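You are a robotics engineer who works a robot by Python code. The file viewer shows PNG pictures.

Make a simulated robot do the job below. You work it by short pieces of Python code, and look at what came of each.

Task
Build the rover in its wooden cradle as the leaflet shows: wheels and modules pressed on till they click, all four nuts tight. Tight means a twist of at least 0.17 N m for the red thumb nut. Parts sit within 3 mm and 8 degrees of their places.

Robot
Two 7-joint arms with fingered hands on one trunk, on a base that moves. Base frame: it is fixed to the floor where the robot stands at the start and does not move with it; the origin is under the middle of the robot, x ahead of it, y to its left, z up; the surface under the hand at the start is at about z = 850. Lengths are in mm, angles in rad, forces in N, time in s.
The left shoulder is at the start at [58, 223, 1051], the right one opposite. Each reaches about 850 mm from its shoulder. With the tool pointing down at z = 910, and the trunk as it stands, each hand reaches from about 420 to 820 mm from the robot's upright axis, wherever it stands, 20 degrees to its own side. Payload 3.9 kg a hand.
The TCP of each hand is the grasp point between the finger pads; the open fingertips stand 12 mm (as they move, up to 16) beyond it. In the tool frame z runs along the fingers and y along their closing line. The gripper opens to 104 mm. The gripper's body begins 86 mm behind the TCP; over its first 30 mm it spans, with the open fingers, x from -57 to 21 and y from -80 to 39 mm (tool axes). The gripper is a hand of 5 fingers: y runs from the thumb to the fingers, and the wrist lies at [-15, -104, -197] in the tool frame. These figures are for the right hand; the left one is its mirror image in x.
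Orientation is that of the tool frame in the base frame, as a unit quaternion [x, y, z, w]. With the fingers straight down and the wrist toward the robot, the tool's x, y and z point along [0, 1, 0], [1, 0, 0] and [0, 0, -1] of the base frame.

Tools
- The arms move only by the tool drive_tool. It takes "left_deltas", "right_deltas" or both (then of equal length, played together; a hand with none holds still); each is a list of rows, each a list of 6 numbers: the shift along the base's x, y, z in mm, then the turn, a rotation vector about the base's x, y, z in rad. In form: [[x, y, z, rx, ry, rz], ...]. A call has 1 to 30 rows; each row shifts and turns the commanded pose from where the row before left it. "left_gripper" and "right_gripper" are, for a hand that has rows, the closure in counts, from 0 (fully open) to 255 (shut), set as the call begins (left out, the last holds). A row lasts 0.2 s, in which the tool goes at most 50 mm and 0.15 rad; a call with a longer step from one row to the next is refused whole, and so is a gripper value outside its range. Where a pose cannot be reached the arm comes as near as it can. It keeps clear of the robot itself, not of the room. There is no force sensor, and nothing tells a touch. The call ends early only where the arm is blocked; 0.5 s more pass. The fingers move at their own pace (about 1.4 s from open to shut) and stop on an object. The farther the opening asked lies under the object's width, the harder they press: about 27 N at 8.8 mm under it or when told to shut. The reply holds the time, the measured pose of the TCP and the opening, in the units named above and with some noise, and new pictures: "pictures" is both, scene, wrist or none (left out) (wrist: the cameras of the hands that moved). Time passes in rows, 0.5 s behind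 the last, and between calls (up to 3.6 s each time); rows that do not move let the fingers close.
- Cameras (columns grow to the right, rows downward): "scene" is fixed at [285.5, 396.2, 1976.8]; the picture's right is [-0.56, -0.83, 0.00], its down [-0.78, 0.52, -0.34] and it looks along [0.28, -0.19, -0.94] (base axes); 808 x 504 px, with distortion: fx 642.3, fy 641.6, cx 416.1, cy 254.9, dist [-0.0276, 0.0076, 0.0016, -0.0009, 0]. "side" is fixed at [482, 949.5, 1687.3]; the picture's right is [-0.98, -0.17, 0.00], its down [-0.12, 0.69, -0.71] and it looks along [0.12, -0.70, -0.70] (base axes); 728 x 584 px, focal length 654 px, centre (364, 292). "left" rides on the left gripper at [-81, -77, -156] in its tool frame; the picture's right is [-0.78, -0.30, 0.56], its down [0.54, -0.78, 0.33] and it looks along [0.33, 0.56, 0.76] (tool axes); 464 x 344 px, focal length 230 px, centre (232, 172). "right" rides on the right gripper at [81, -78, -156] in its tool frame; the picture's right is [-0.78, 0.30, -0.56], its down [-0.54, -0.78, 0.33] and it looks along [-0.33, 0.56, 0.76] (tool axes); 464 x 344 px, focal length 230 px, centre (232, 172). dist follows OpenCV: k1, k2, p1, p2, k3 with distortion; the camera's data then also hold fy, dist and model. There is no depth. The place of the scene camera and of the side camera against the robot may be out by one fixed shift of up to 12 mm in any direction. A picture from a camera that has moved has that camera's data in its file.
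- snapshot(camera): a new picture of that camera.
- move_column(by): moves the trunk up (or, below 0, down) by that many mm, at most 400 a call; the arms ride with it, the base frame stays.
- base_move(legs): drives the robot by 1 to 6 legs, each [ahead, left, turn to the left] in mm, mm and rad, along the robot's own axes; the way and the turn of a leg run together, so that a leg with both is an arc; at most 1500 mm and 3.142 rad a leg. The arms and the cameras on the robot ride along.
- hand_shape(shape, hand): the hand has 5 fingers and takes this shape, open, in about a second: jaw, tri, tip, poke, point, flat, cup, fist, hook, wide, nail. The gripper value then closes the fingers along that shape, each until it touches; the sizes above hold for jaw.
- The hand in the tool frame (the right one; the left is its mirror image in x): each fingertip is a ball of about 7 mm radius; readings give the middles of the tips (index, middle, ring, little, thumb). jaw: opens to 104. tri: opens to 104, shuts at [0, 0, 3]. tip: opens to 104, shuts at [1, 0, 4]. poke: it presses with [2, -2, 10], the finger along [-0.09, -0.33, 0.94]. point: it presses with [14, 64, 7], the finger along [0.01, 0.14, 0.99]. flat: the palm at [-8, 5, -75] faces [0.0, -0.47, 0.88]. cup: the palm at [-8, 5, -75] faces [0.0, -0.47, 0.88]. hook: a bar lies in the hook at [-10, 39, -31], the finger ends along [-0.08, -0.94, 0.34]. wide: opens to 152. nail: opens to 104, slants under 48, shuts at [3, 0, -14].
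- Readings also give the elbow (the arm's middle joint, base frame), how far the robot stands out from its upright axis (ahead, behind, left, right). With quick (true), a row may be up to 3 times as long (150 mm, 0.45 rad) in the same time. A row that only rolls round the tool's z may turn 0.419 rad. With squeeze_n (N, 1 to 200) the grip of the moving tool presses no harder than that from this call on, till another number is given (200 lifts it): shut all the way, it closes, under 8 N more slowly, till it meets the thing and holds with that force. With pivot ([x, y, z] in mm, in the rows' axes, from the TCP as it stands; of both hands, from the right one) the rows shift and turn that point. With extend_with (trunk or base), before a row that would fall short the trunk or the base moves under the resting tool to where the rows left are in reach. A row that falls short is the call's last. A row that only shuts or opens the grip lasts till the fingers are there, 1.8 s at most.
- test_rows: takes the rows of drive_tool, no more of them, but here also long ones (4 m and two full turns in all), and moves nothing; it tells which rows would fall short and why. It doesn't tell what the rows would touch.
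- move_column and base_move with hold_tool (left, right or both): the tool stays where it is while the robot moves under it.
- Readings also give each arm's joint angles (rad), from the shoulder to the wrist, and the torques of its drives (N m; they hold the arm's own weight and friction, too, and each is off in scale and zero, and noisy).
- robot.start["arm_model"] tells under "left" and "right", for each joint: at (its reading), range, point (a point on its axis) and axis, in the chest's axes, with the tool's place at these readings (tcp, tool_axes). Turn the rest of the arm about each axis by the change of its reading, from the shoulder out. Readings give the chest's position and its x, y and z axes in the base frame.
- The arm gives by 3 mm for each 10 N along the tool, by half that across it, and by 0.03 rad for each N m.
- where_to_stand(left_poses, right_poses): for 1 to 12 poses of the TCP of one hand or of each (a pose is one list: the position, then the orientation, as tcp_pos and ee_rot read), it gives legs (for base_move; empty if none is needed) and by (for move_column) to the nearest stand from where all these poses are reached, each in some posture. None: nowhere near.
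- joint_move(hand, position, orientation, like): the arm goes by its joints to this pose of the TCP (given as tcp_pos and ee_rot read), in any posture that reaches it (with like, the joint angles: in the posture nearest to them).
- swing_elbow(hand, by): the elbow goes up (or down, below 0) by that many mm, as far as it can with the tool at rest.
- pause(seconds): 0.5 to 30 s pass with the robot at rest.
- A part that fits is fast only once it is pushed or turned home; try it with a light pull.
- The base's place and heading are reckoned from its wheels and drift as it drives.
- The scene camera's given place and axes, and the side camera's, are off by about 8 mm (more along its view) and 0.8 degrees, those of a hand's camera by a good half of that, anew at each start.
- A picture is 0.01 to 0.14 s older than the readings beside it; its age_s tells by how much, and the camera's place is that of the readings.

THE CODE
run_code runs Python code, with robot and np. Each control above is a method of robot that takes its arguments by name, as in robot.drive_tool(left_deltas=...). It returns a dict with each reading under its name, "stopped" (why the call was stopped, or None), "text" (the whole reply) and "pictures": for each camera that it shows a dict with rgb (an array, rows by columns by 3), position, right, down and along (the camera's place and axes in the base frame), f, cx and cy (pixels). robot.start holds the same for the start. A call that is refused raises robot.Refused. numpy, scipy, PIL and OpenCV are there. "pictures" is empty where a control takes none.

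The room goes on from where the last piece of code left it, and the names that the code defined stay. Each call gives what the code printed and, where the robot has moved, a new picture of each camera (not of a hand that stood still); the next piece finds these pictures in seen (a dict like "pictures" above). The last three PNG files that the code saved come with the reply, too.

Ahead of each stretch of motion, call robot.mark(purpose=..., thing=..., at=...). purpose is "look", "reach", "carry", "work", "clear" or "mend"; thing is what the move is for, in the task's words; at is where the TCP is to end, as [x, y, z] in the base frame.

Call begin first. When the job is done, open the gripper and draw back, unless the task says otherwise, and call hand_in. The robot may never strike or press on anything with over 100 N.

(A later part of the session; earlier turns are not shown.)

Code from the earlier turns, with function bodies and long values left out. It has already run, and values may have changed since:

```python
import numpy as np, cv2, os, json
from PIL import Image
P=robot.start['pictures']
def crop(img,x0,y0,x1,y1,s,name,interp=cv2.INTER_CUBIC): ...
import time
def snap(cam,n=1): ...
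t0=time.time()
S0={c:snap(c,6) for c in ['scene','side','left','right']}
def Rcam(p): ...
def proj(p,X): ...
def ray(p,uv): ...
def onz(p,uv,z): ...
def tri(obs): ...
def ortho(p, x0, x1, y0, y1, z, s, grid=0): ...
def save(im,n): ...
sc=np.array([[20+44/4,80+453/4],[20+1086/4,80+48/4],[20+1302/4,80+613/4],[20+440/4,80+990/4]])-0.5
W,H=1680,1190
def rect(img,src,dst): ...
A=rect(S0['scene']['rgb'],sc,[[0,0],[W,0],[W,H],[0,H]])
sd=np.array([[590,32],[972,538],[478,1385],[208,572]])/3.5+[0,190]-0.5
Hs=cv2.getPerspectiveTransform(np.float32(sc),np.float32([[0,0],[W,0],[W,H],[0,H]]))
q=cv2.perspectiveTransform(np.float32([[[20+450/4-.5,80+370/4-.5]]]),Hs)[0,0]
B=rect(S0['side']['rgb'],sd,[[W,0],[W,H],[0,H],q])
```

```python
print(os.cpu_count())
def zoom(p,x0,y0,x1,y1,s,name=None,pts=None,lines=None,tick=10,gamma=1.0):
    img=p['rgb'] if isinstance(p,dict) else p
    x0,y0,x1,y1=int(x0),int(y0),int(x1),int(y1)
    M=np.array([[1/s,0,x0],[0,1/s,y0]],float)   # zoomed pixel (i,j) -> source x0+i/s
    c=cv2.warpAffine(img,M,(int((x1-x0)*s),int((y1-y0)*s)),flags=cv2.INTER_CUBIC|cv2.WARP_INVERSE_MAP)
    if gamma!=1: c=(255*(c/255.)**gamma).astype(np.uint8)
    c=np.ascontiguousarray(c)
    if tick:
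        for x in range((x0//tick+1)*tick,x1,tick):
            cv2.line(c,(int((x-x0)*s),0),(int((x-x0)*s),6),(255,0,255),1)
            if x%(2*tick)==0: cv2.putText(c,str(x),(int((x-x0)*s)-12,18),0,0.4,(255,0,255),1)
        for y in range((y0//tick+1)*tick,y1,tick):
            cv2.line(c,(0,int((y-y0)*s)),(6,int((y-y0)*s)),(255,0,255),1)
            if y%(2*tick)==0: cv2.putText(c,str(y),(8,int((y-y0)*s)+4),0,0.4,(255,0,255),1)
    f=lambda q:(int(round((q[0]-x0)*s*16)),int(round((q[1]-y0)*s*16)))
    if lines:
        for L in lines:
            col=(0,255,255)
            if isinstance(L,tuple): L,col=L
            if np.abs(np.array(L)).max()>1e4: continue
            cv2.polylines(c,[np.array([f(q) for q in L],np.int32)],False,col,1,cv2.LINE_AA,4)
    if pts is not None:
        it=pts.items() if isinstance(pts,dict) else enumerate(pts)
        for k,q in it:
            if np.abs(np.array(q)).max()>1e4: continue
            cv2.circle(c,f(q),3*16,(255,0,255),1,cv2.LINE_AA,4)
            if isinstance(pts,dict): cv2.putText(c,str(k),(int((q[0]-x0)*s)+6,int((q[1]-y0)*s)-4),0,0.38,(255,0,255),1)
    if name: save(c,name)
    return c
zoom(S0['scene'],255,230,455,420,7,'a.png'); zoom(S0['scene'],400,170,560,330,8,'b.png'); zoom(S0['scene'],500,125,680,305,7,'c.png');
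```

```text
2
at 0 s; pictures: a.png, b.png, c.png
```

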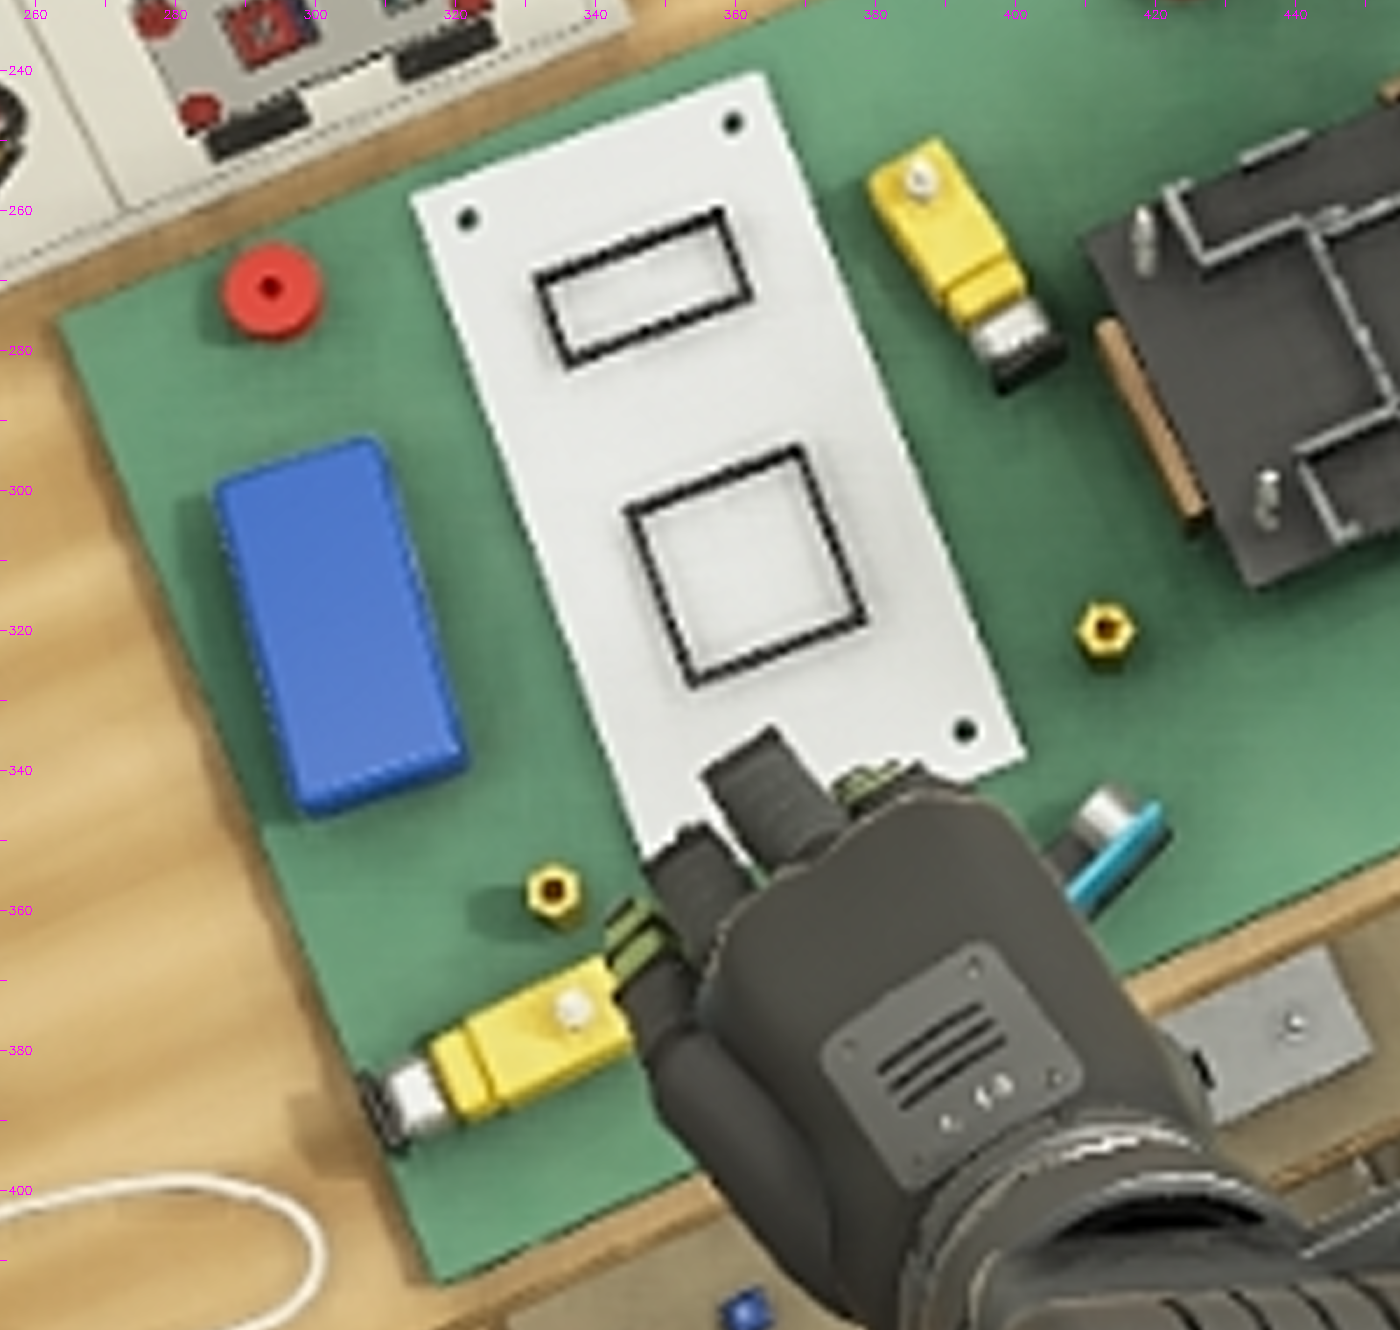

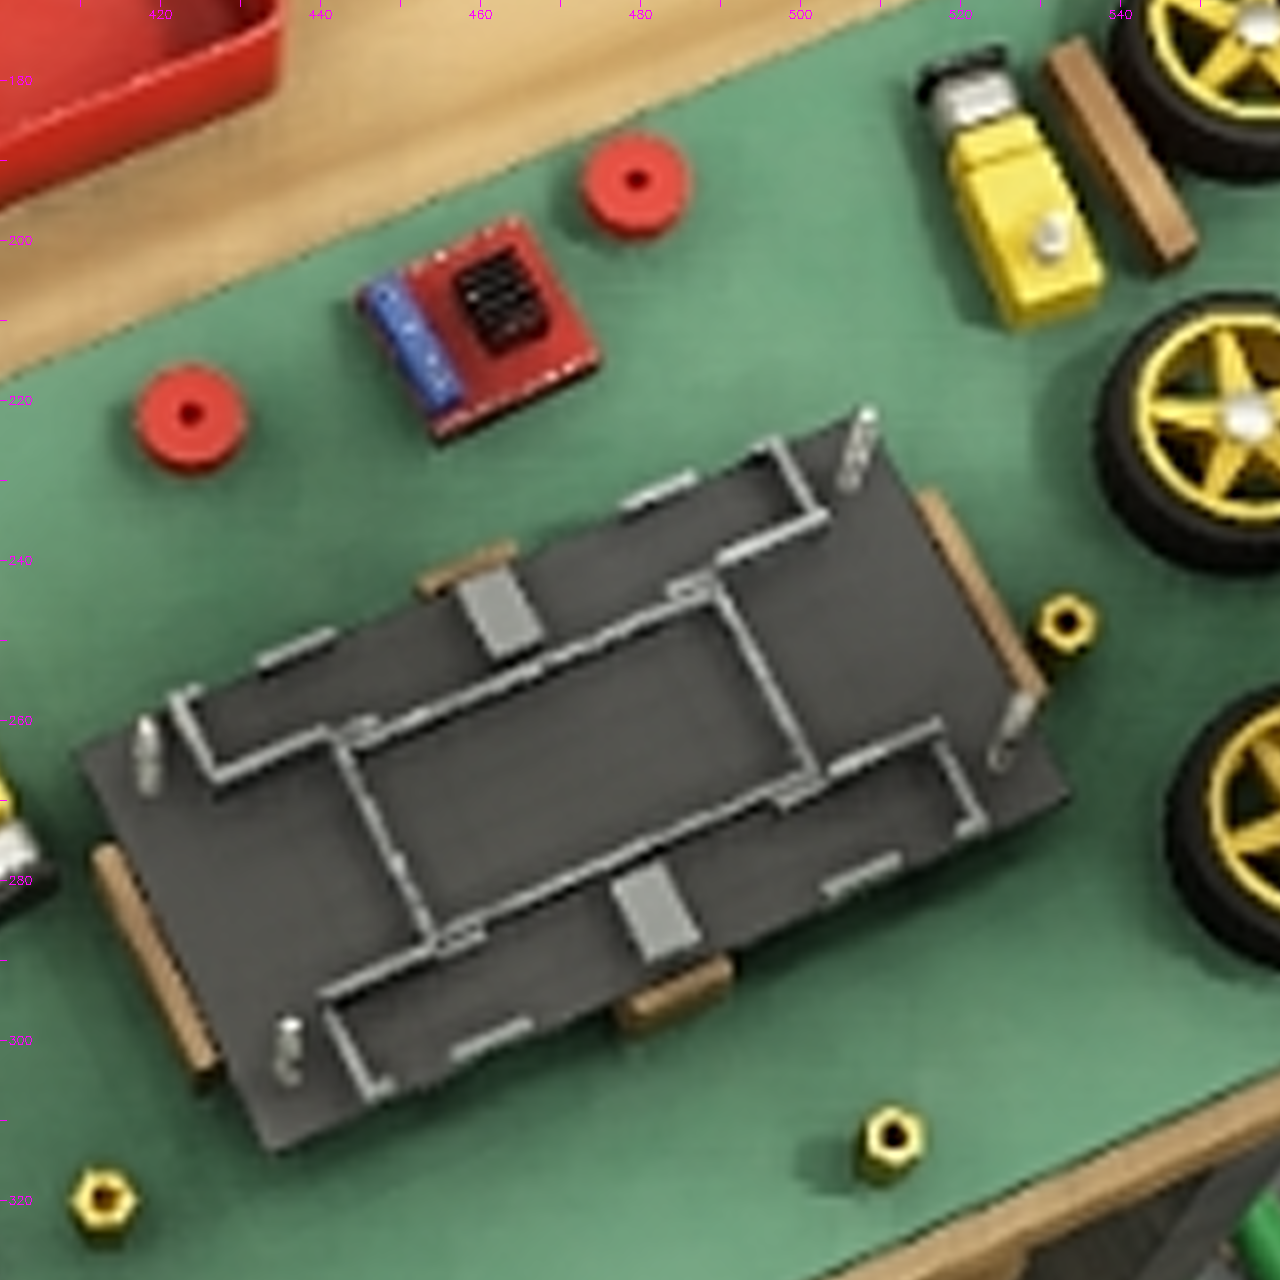

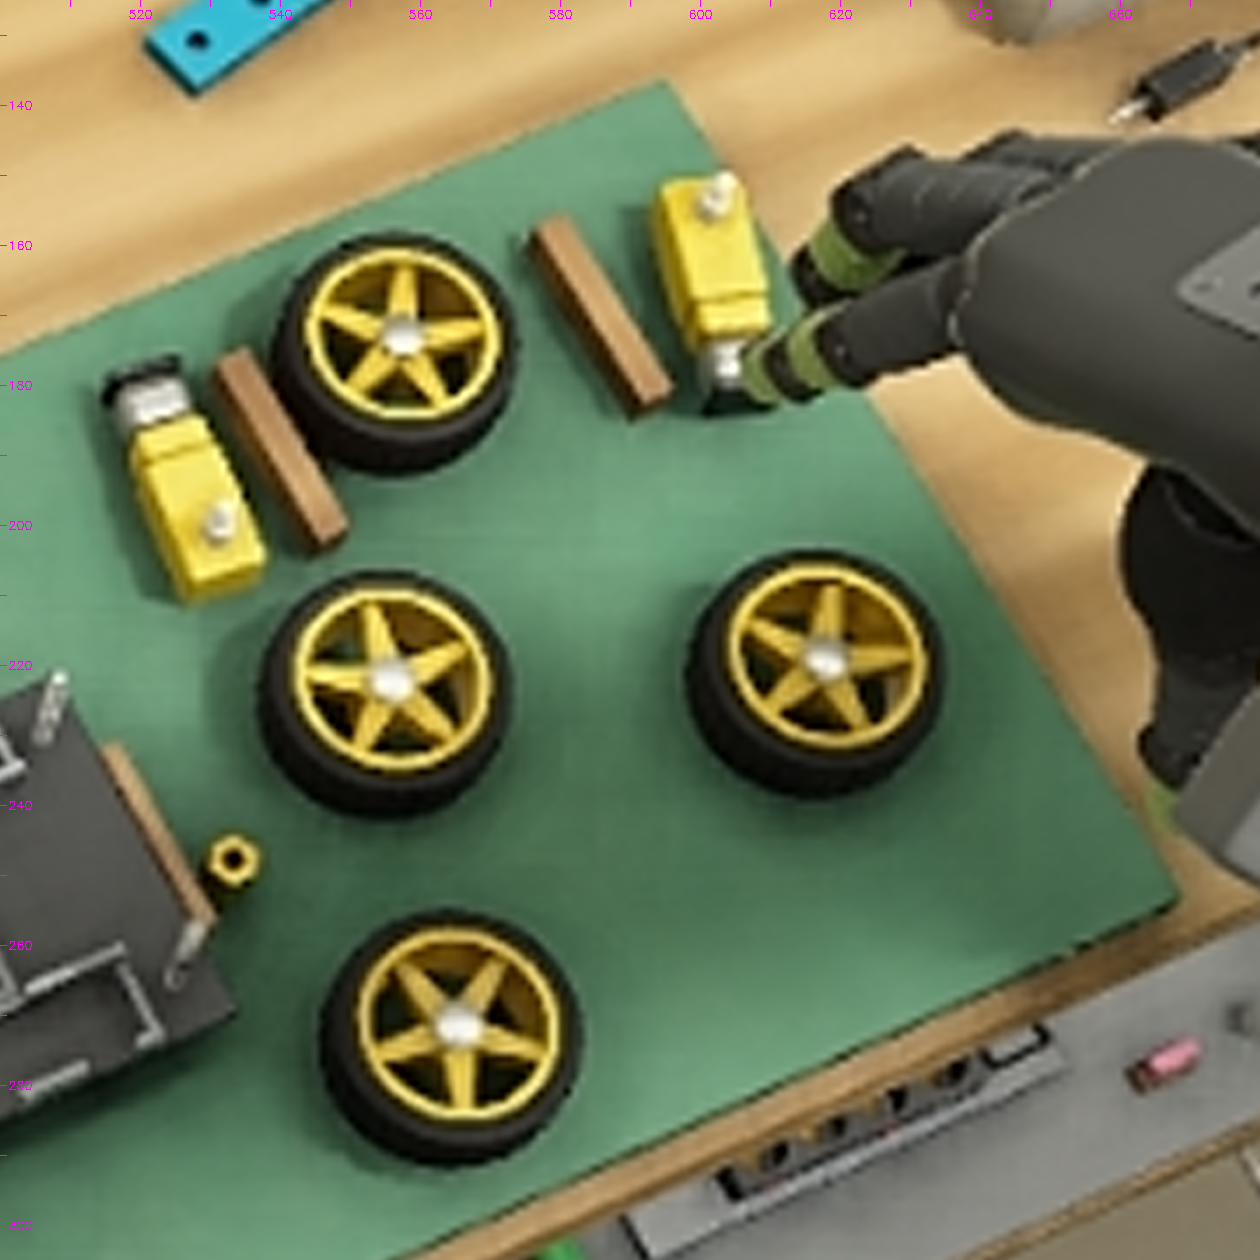

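```python
zoom(S0['side'],230,310,450,490,7,'a.png'); zoom(S0['side'],320,230,470,350,9,'b.png'); zoom(S0['side'],350,160,520,270,8,'c.png');
```

```text
at 0 s; pictures: a.png, b.png, c.png
```

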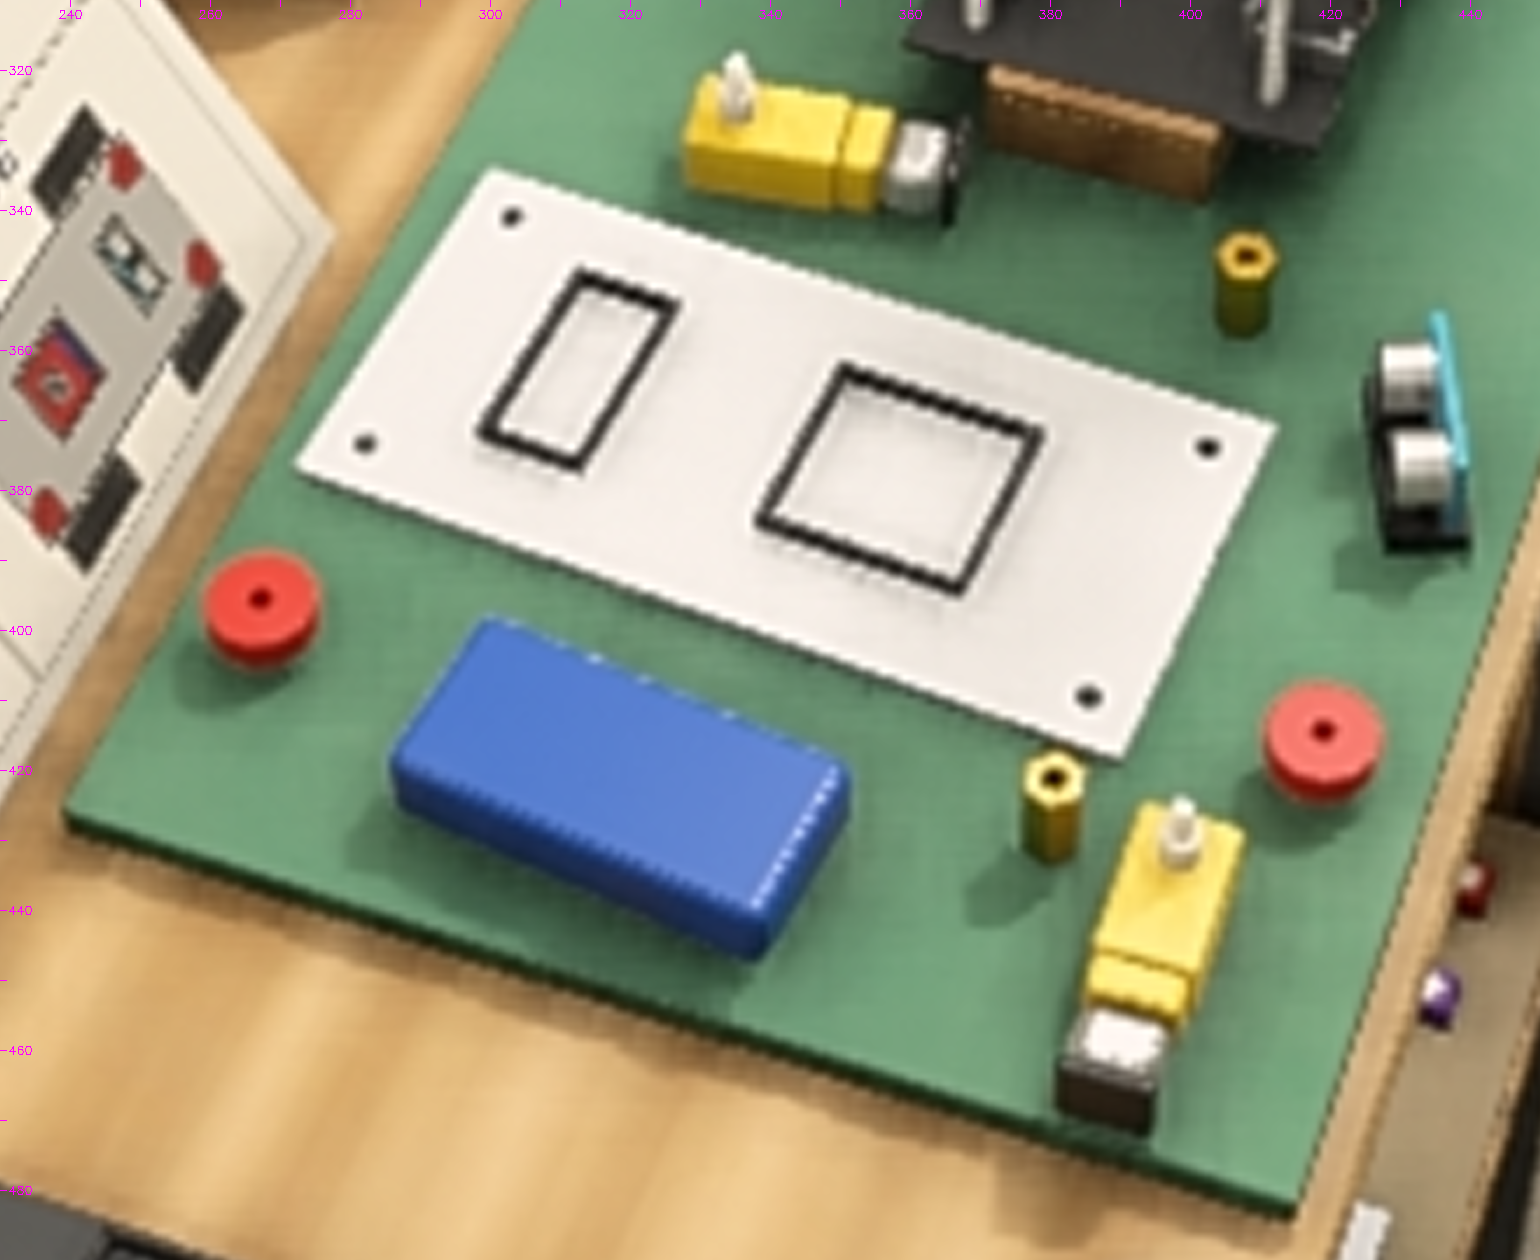

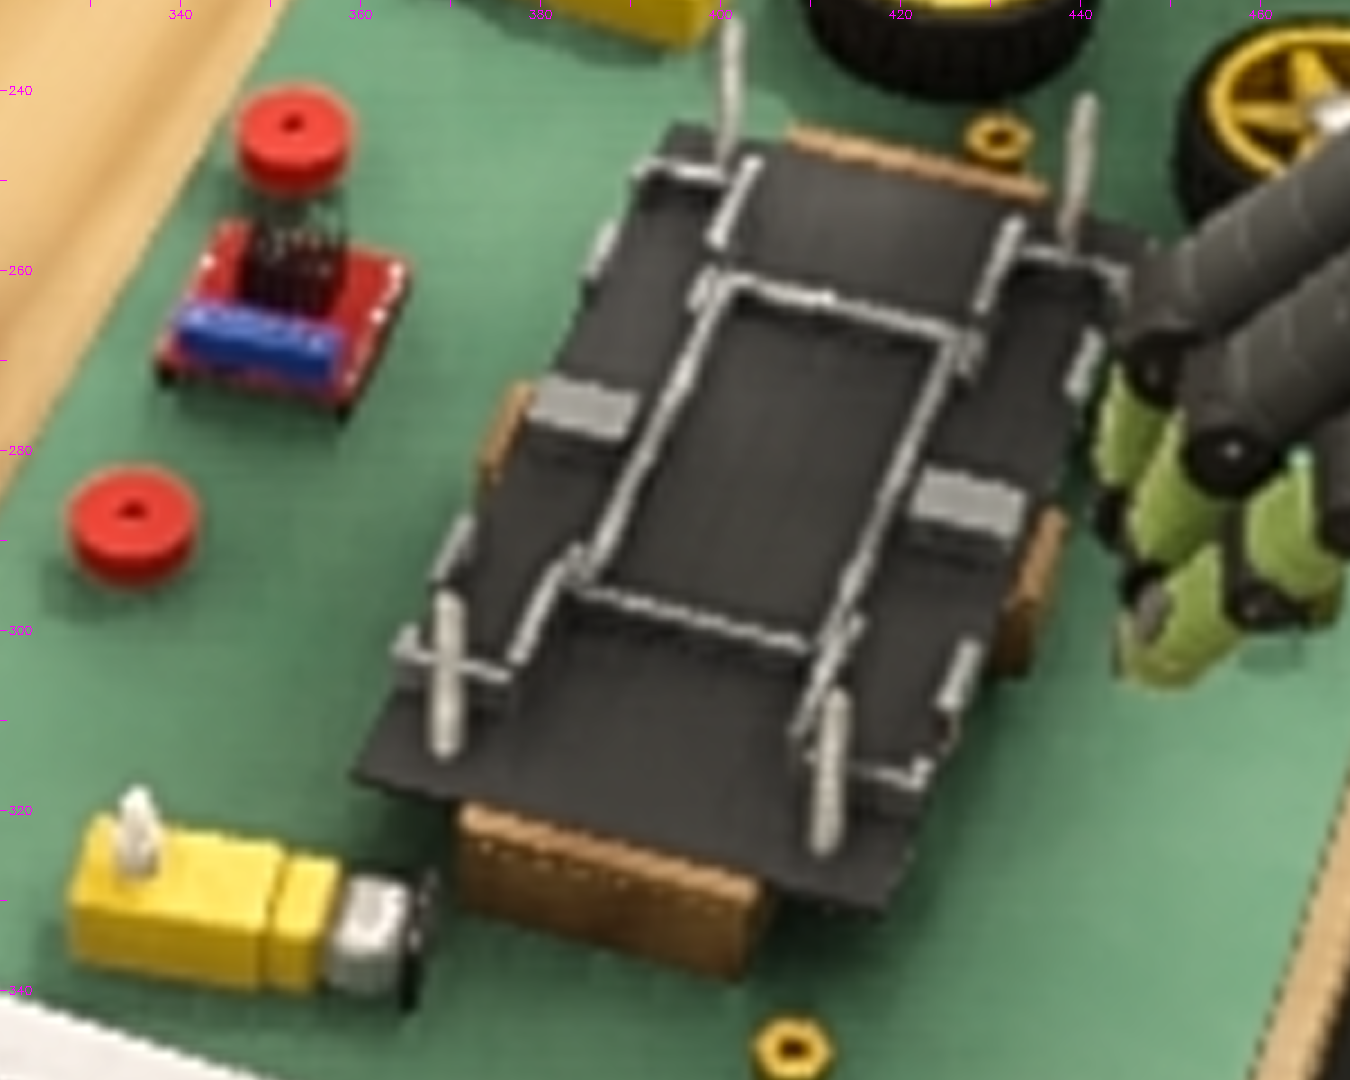

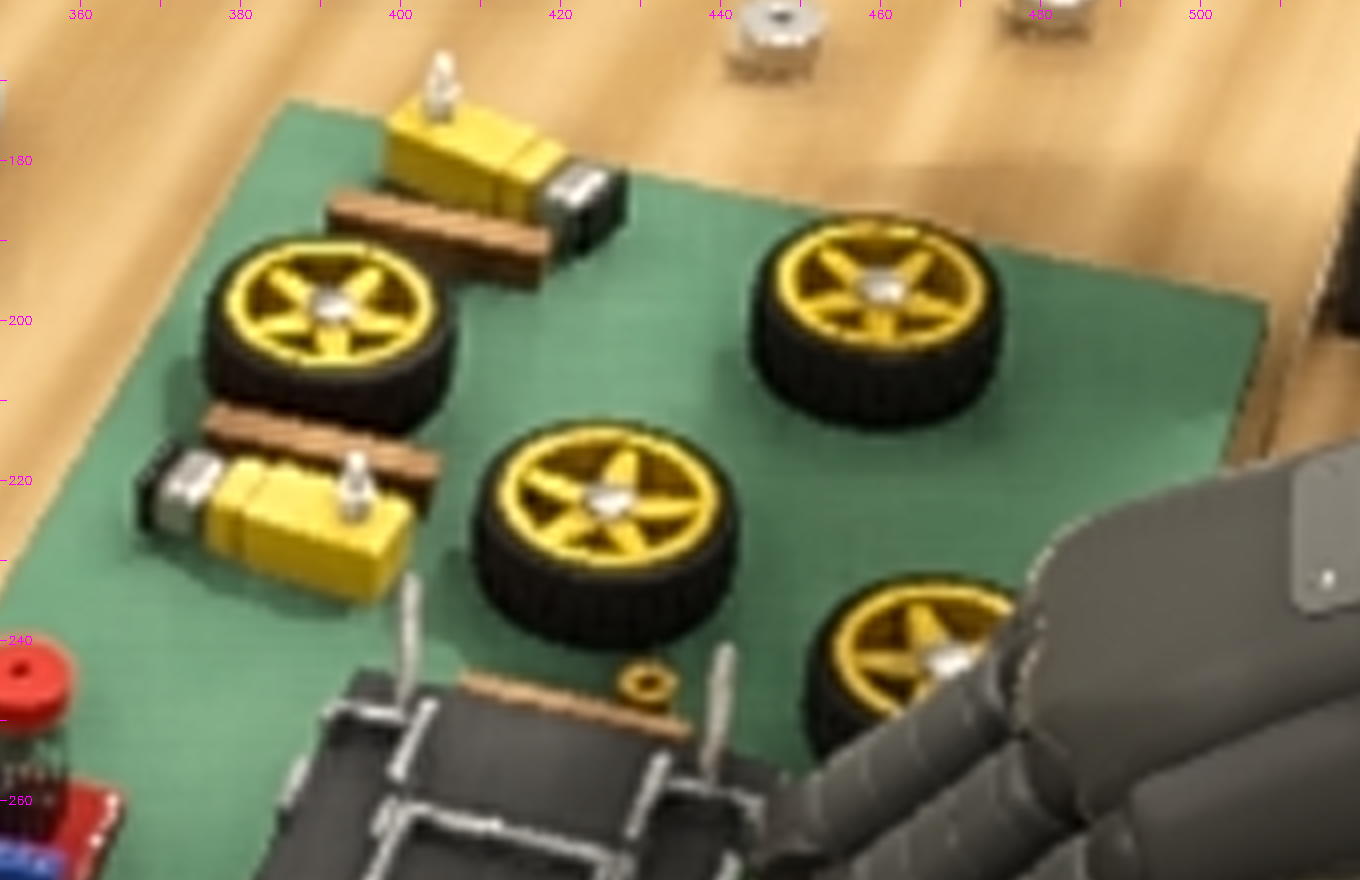

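```python
zoom(S0['right'],0,30,180,210,7,'a.png'); zoom(S0['right'],90,130,260,290,8,'b.png'); zoom(S0['left'],215,10,464,240,6,'c.png');
```

```text
at 0 s; pictures: a.png, b.png, c.png
```

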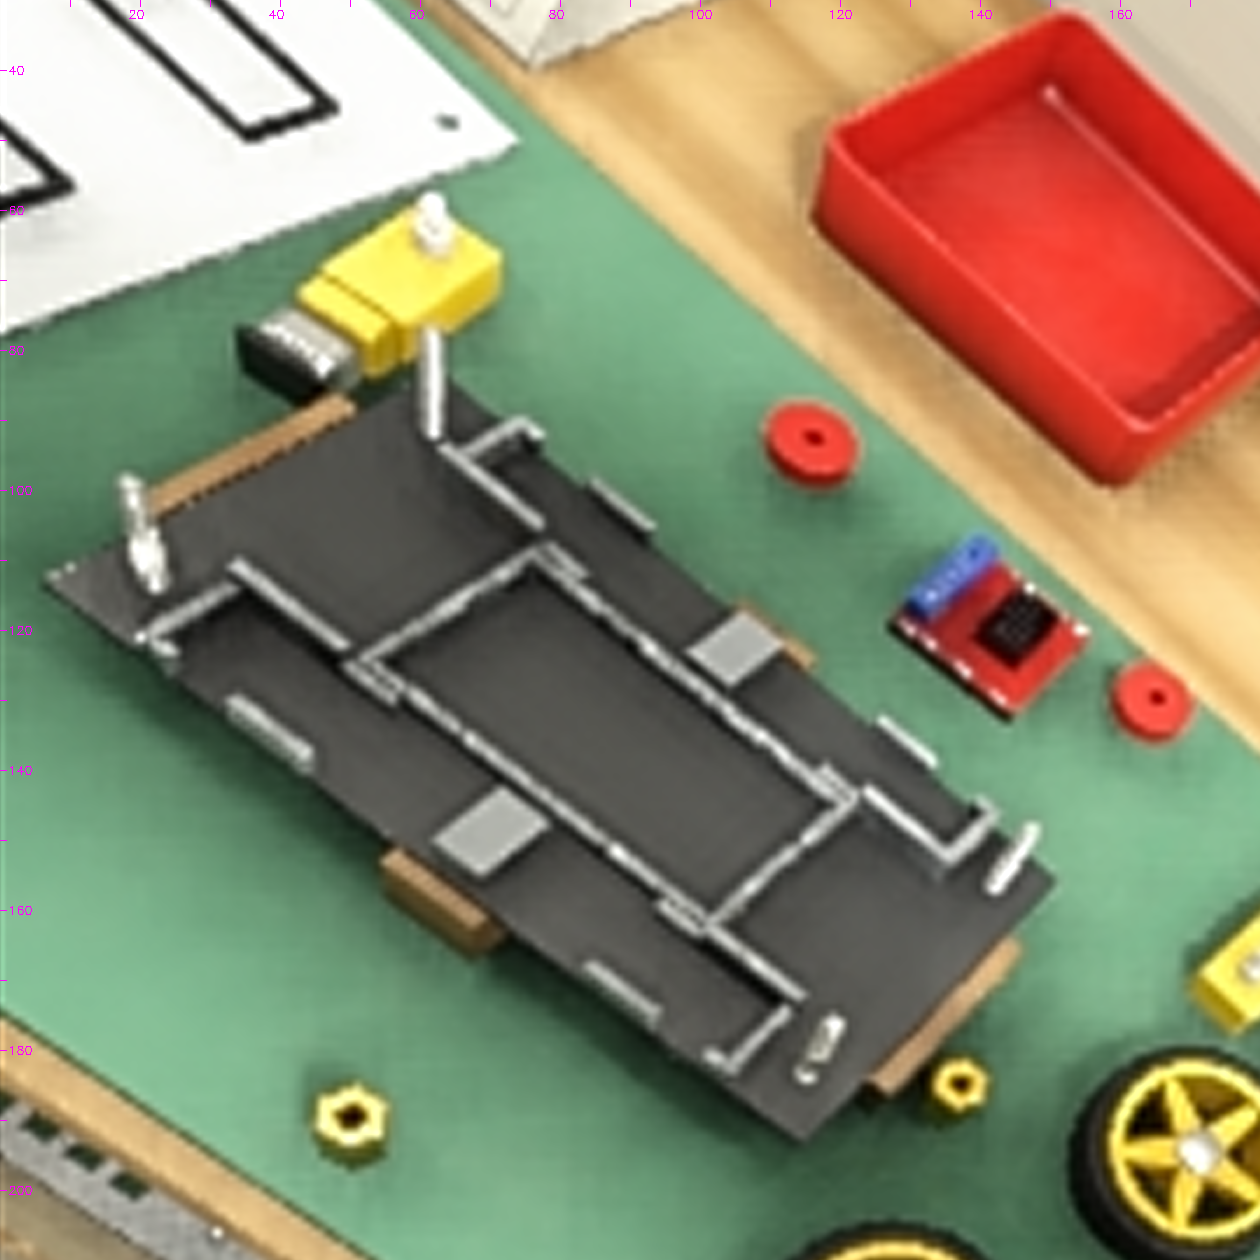

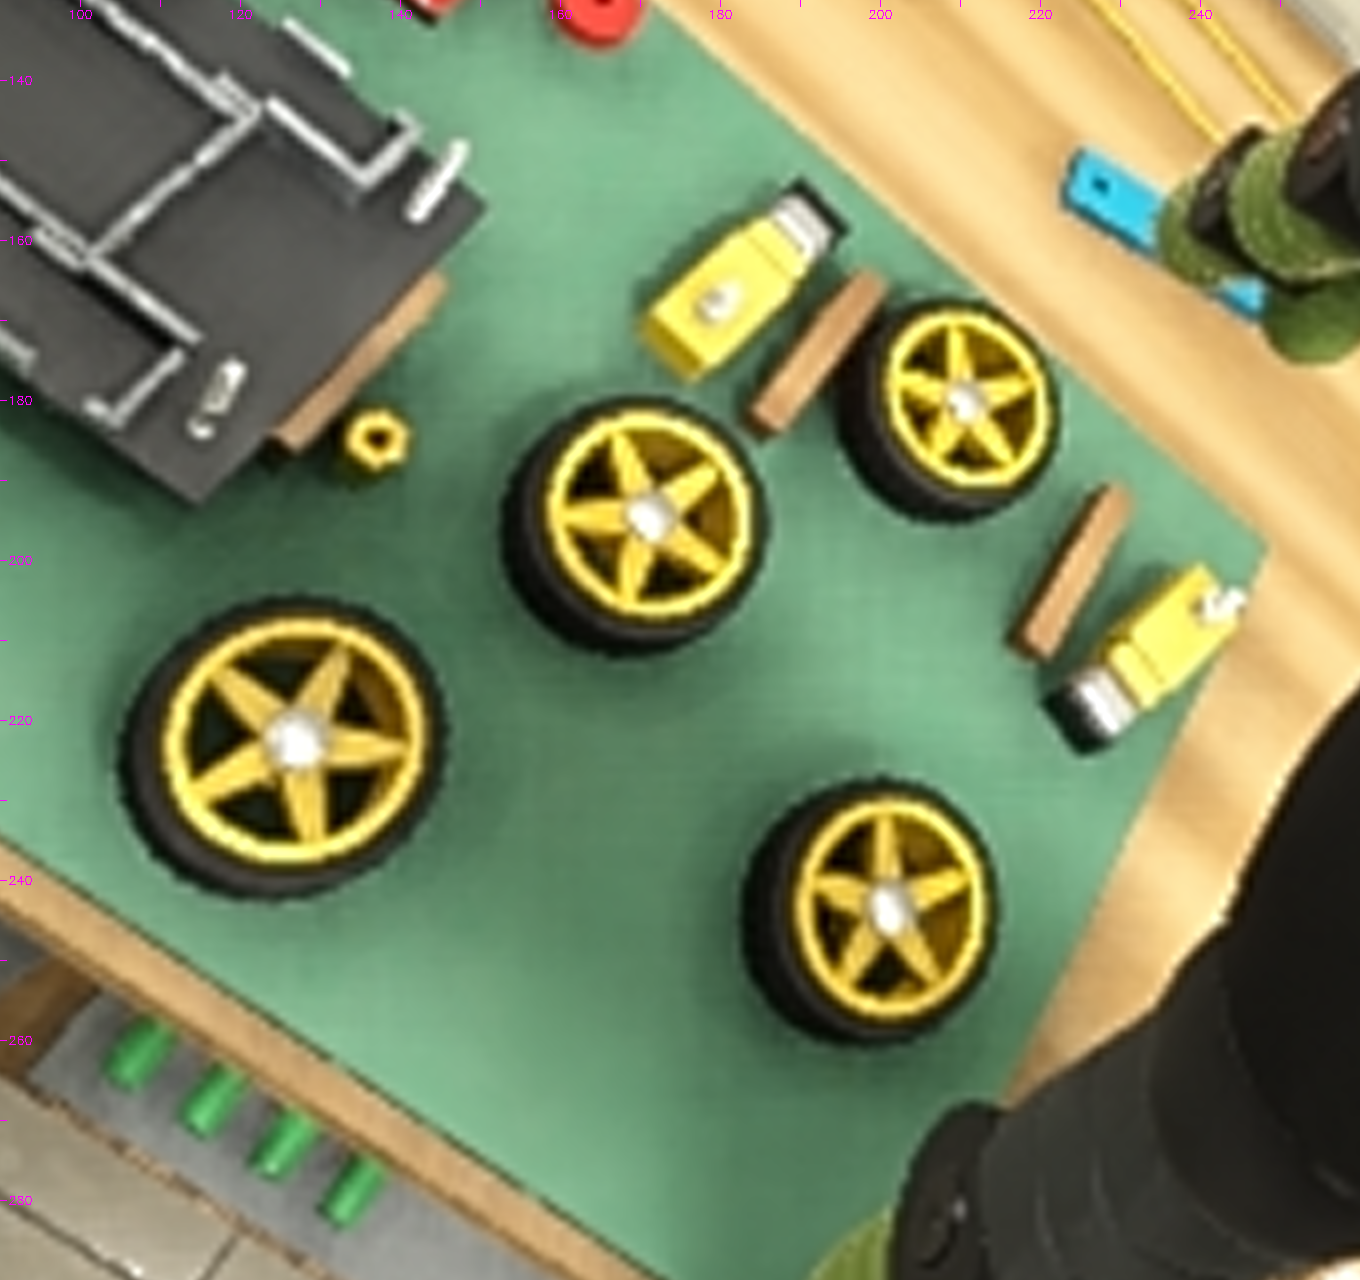

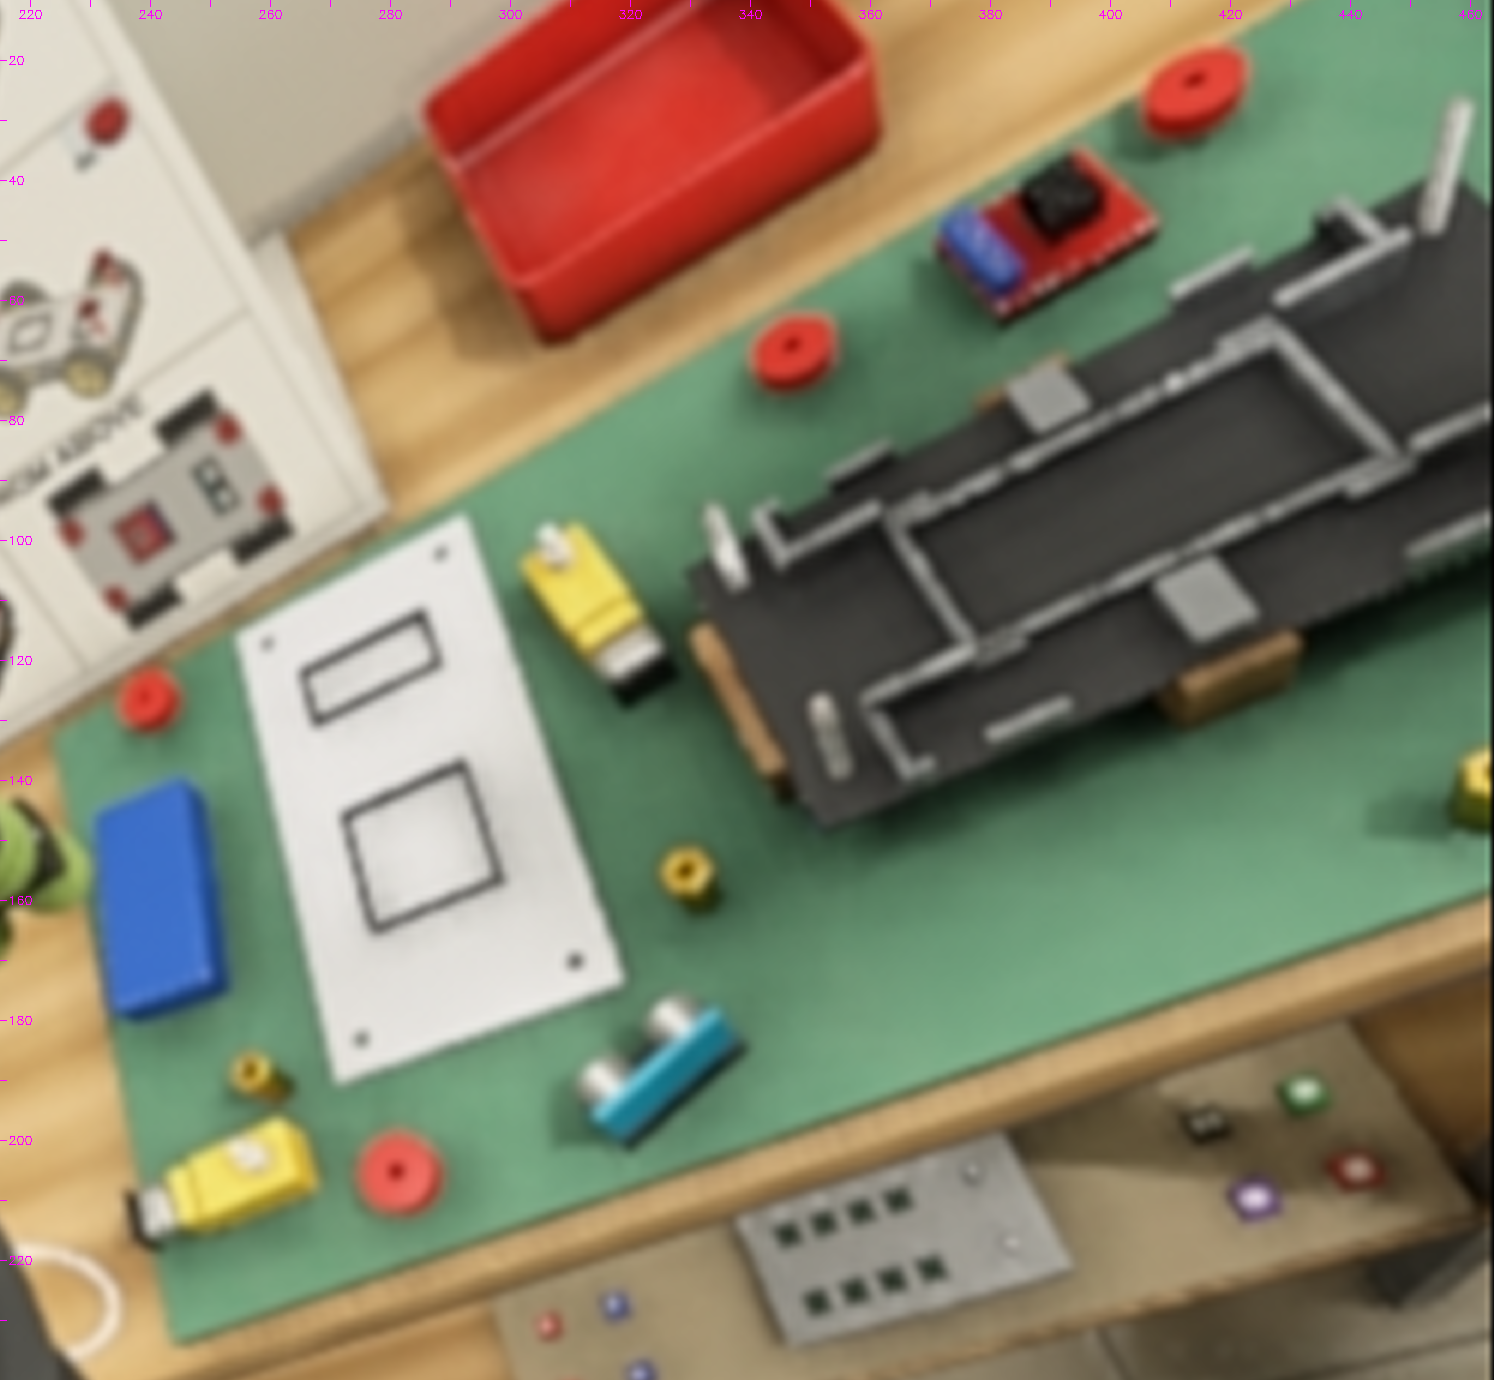

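```python
from scipy.spatial.transform import Rotation as Rot
from scipy.optimize import least_squares
np.set_printoptions(precision=2,suppress=True,linewidth=160)
VIEWS={}; OBS={}
def addview(name,cam,p): 
    q=dict(p); q['cam']=cam; VIEWS[name]=q; OBS.setdefault(name,{})
for c in S0: addview(c+'0',c,S0[c])
def addz(v,o,s,d):
    for k,q in d.items(): OBS[v][k]=np.array(o,float)+np.array(q,float)/s
addz('scene0',(255,230),7,dict(matFL=(57,318),matNL=(440,1285),n1=(270,287),dFL=(411,197),dFR=(762,70),dNR=(1027,755),hFL=(467,219),hFR=(732,123),hNR=(965,731),s1=(553,890),s2=(1106,628),
  fsFL=(538,277),fsFR=(719,211),fsNR=(750,296),fsNL=(569,365),fbFL=(630,512),fbFR=(799,449),fbNR=(864,620),fbNL=(694,684),m1=(574,1007),m2=(921,177)))
addz('scene0',(400,170),8,dict(n3=(191,413),n4=(637,179),cFL=(74,756),cNR=(1072,795),cNL=(272,1152),tFL=(146,724),tFR=(868,415),tNL=(290,1024),tNR=(1026,700),bFL=(149,786),bFR=(850,482),bNL=(289,1075),bNR=(1000,760),kF=(501,612),kN=(655,912),s3=(894,1135),s4=(1067,621)))
addz('scene0',(500,125),7,dict(matFR=(665,80),matNR=(1180,900),w1=(459,1025),w2=(392,682),w3=(403,337),w4=(825,660),m3=(222,515),m4=(722,182)))
addz('side0',(230,310),7,dict(matFL=(63,808),matNL=(1296,1208),n1=(261,598),n2=(1323,730),dFR=(490,167),dFL=(295,463),dNR=(1280,427),dNL=(1123,757),hFR=(512,216),hFL=(365,443),hNR=(1207,447),hNL=(1088,696),s1=(1054,777),s2=(1247,256),
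  fsFL=(483,430),fsFR=(580,273),fsNR=(677,302),fsNL=(578,467),fbFL=(760,518),fbFR=(845,368),fbNR=(1040,432),fbNL=(959,590),m1=(1182,803),m2=(737,58)))
addz('side0',(320,230),9,dict(n3=(133,510),n4=(294,123),cFL=(350,770),cNL=(885,908),cFR=(675,120),tFL=(448,598),tNL=(836,696),tFR=(733,22),tNR=(1086,100),bFL=(445,748),bNL=(823,847),bFR=(728,155),bNR=(1068,240),kF=(583,405),kN=(968,500),s4=(998,138)))
addz('side0',(350,160),8,dict(matFR=(288,100),matNR=(1268,302),w3=(331,305),w2=(608,498),w4=(882,286),w1=(948,661),m3=(357,458),m4=(443,57)))
addz('right0',(0,30),7,dict(dFR=(521,140),hFR=(448,121),fsFR=(333,106),fsNR=(250,135),fbFR=(69,185),m2=(430,202),n3=(814,437),n4=(1157,697),cNL=(43,577),cNR=(803,1141),cFR=(1056,880),tFL=(430,335),tNL=(130,485),tFR=(1030,831),tNR=(834,1024),bFL=(432,430),bNL=(155,582),bFR=(996,886),bNR=(807,1074),kF=(735,648),kN=(492,831),s3=(352,1115),s4=(961,1083)))
addz('right0',(90,130),8,dict(w1=(298,742),w2=(651,516),w3=(965,402),w4=(888,908),matFR=(1270,545),m3=(722,298),m4=(1236,598)))
addz('left0',(215,10),6,dict(matFL=(52,736),matNL=(175,1343),n1=(144,697),n2=(396,1171),n3=(792,345),n4=(1194,80),dFL=(234,635),dFR=(466,513),dNR=(626,982),dNL=(335,1085),hFL=(267,643),hFR=(441,553),hNR=(575,961),hNL=(361,1039),
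  fsFL=(301,674),fsFR=(423,612),fsNR=(440,663),fsNL=(316,724),fbFL=(344,817),fbFR=(463,763),fbNR=(502,882),fbNL=(375,932),s1=(250,1071),s2=(685,870),cFL=(686,572),cNL=(825,826),tFL=(714,512),tNL=(822,703),tFR=(1462,107),bFL=(738,580),bNL=(842,770),bFR=(1432,222),kF=(1048,398),kN=(1206,598),m1=(248,1152),m2=(548,533)))
CAL={c:np.zeros(6) for c in ['scene','side','left','right']}
DV={}
def cal(p,cam=None,c=None,dv=None):
    cam=cam or p['cam']; c=CAL[cam] if c is None else c
    if dv is not None: c=c+dv
    R=Rcam(p); U,_,Vt=np.linalg.svd(R); R=U@Vt
    q=dict(p); q['position']=p['position']+c[:3]@R
    R2=Rot.from_rotvec(c[3:]).as_matrix().T@R
    q['right'],q['down'],q['along']=R2; return q
def V(n): return cal(VIEWS[n],dv=DV.get(n))
PT={}
GROUPS=[['matFL','matNL','matFR','matNR'],['dFL','dFR','dNL','dNR'],['hFL','hFR','hNL','hNR'],['n1','n2','n3','n4'],['s1','s2','s3','s4'],['w1','w2','w3','w4'],['cFL','cFR','cNL','cNR'],['tFL','tFR','tNL','tNR'],['bFL','bFR','bNL','bNR'],['m1','m2','m3','m4'],['kF','kN'],['fsFL','fsFR','fsNL','fsNR','fbFL','fbFR','fbNL','fbNR']]
def ba(verbose=True,sp=0.3,sr=0.002,extra=None):
    global CAL,PT,DV
    names=sorted({k for v in OBS for k in OBS[v] if sum(k in OBS[u] for u in OBS)>=2})
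    for k in names:
        if k not in PT: PT[k]=tri([(V(v),OBS[v][k]) for v in OBS if k in OBS[v]])[0]
    cams=['scene','side','left','right']; hv=[v for v in OBS if VIEWS[v]['cam'] in('left','right') and OBS[v]]
    sc=np.array([1,1,1,.002,.002,.002])
    x0=np.concatenate([CAL[c]/sc for c in cams]+[DV.get(v,np.zeros(6))/sc for v in hv]+[PT[k] for k in names])
    idx={k:i for i,k in enumerate(names)}; o=24+6*len(hv)
    pre={v:([idx[k] for k in OBS[v] if k in idx],np.array([OBS[v][k] for k in OBS[v] if k in idx])) for v in OBS if OBS[v]}
    def f(x):
        C={c:x[6*i:6*i+6]*sc for i,c in enumerate(cams)}; D={v:x[24+6*i:30+6*i]*sc for i,v in enumerate(hv)}; X=x[o:].reshape(-1,3); r=[]
        for v,(ii,uv) in pre.items():
            e=(proj(cal(VIEWS[v],c=C[VIEWS[v]['cam']],dv=D.get(v)),X[ii])-uv).ravel()/0.3
            r.append(np.sign(e)*np.sqrt(2*4*(np.sqrt(1+e*e/4)-1)))
        for c in cams: r.append(C[c]/(np.array([8,8,12,.01,.01,.01]) if c in('scene','side') else np.array([2.5,2.5,4,.0055,.0055,.0055])))
        for v in hv: r.append(D[v]/np.array([sp]*3+[sr]*3))
        for g in GROUPS:
            z=np.array([X[idx[k],2] for k in g if k in idx])
            if len(z)>1: r.append((z-z.mean())/0.2)
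        if extra: r.append(extra(C,D,{k:X[i] for k,i in idx.items()}))
        return np.concatenate(r)
    s=least_squares(f,x0,method='lm'); x=s.x
    for i,c in enumerate(cams): CAL[c]=x[6*i:6*i+6]*sc
    for i,v in enumerate(hv): DV[v]=x[24+6*i:30+6*i]*sc
    for k in names: PT[k]=x[o+3*idx[k]:o+3*idx[k]+3]
    cov=np.linalg.inv(s.jac.T@s.jac); sd=np.sqrt(np.diag(cov))
    if verbose:
        for i,c in enumerate(cams): print(c,CAL[c][:3],np.degrees(CAL[c][3:]),'sd',sd[6*i:6*i+3],np.degrees(sd[6*i+3:6*i+6]*.002))
        for v,(ii,uv) in pre.items():
            e=proj(V(v),np.array([PT[names[i]] for i in ii]))-uv; n=np.linalg.norm(e,axis=1)
            print(v,'rms',round(float(np.sqrt((e**2).mean())),2),[(names[ii[j]],e[j].round(1).tolist()) for j in np.where(n>0.9)[0]], (DV[v][:3],np.degrees(DV[v][3:])) if v in DV else '')
        print('sd kF',sd[o+3*idx['kF']:o+3*idx['kF']+3])
ba()
for k in PT: print(k,PT[k])
zoom(S0['right'],170,110,330,344,5,'a.png'); zoom(S0['left'],150,110,310,344,5,'b.png');
```

```text
scene [-8.64 -2.8  11.9 ] [ 0.28 -0.58 -0.06] sd [3.81 3.97 5.93] [0.21 0.19 0.19]
side [-3.21 -1.29 12.06] [-0.04 -0.11 -0.49] sd [4.14 3.73 7.08] [0.11 0.17 0.16]
left [-1.72  2.66 -4.37] [-0.17  0.48  0.06] sd [1.94 1.96 2.59] [0.18 0.17 0.18]
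right [1.73 0.43 5.13] [ 0.01 -0.1   0.12] sd [2.12 2.   2.65] [0.19 0.18 0.18]
scene0 rms 0.21 [('m2', [0.0, -1.1])] 
side0 rms 0.25 [('m1', [1.0, 0.2])] 
left0 rms 0.24 [('m1', [-1.3, -0.3])] (array([-0.02,  0.04, -0.02]), array([-0.02,  0.06,  0.01]))
right0 rms 0.19 [('m3', [0.3, -1.0])] (array([0.02, 0.01, 0.03]), array([ 0.  , -0.01,  0.02]))
sd kF [3.27 2.23 4.62]
bFL [610.03 197.48 884.03]
bFR [582.25  23.94 884.18]
bNL [537.54 209.32 884.  ]
bNR [509.72  35.92 884.09]
cFL [625.49 206.96 883.8 ]
cFR [594.35  11.99 883.81]
cNL [525.06 222.46 883.93]
cNR [494.06  27.67 883.84]
dFL [738.88 342.39 864.43]
dFR [718.19 247.1  864.32]
dNL [545.07 385.67 864.44]
dNR [524.2  290.05 864.33]
fbFL [633.14 339.52 866.64]
fbFR [623.29 294.62 866.65]
fbNL [586.26 349.83 866.56]
fbNR [576.16 304.89 866.66]
fsFL [699.75 326.82 866.66]
fsFR [689.07 278.13 866.67]
fsNL [675.78 332.39 866.57]
fsNR [665.21 282.93 866.68]
hFL [725.34 333.32 864.03]
hFR [709.46 261.59 864.  ]
hNL [554.87 371.14 864.04]
hNR [538.98 299.28 863.99]
kF [597.9  110.92 892.57]
kN [521.56 123.1  892.56]
m1 [527.9  415.22 895.51]
m2 [660.21 232.24 895.62]
m3 [603.65 -48.58 895.56]
m4 [ 607.76 -221.53  895.6 ]
matFL [763.55 435.24 858.09]
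matFR [ 652.93 -250.07  858.06]
matNL [496.02 478.63 858.  ]
matNR [ 385.46 -206.38  858.04]
n1 [733.26 385.61 874.15]
n2 [504.09 377.67 874.18]
n3 [682.91 137.16 874.14]
n4 [674.44  16.61 874.14]
s1 [557.03 405.5  882.8 ]
s2 [536.85 257.98 882.76]
s3 [453.29 107.11 882.76]
s4 [527.83   3.47 882.71]
tFL [609.89 197.27 922.06]
tFR [582.02  24.75 922.04]
tNL [537.79 209.09 922.17]
tNR [509.87  36.12 922.11]
w1 [459.35 -16.7  882.9 ]
w2 [544.46 -61.45 882.94]
w3 [ 622.33 -125.97  882.94]
w4 [ 485.86 -159.91  882.94]
at 0 s; pictures: a.png, b.png
```

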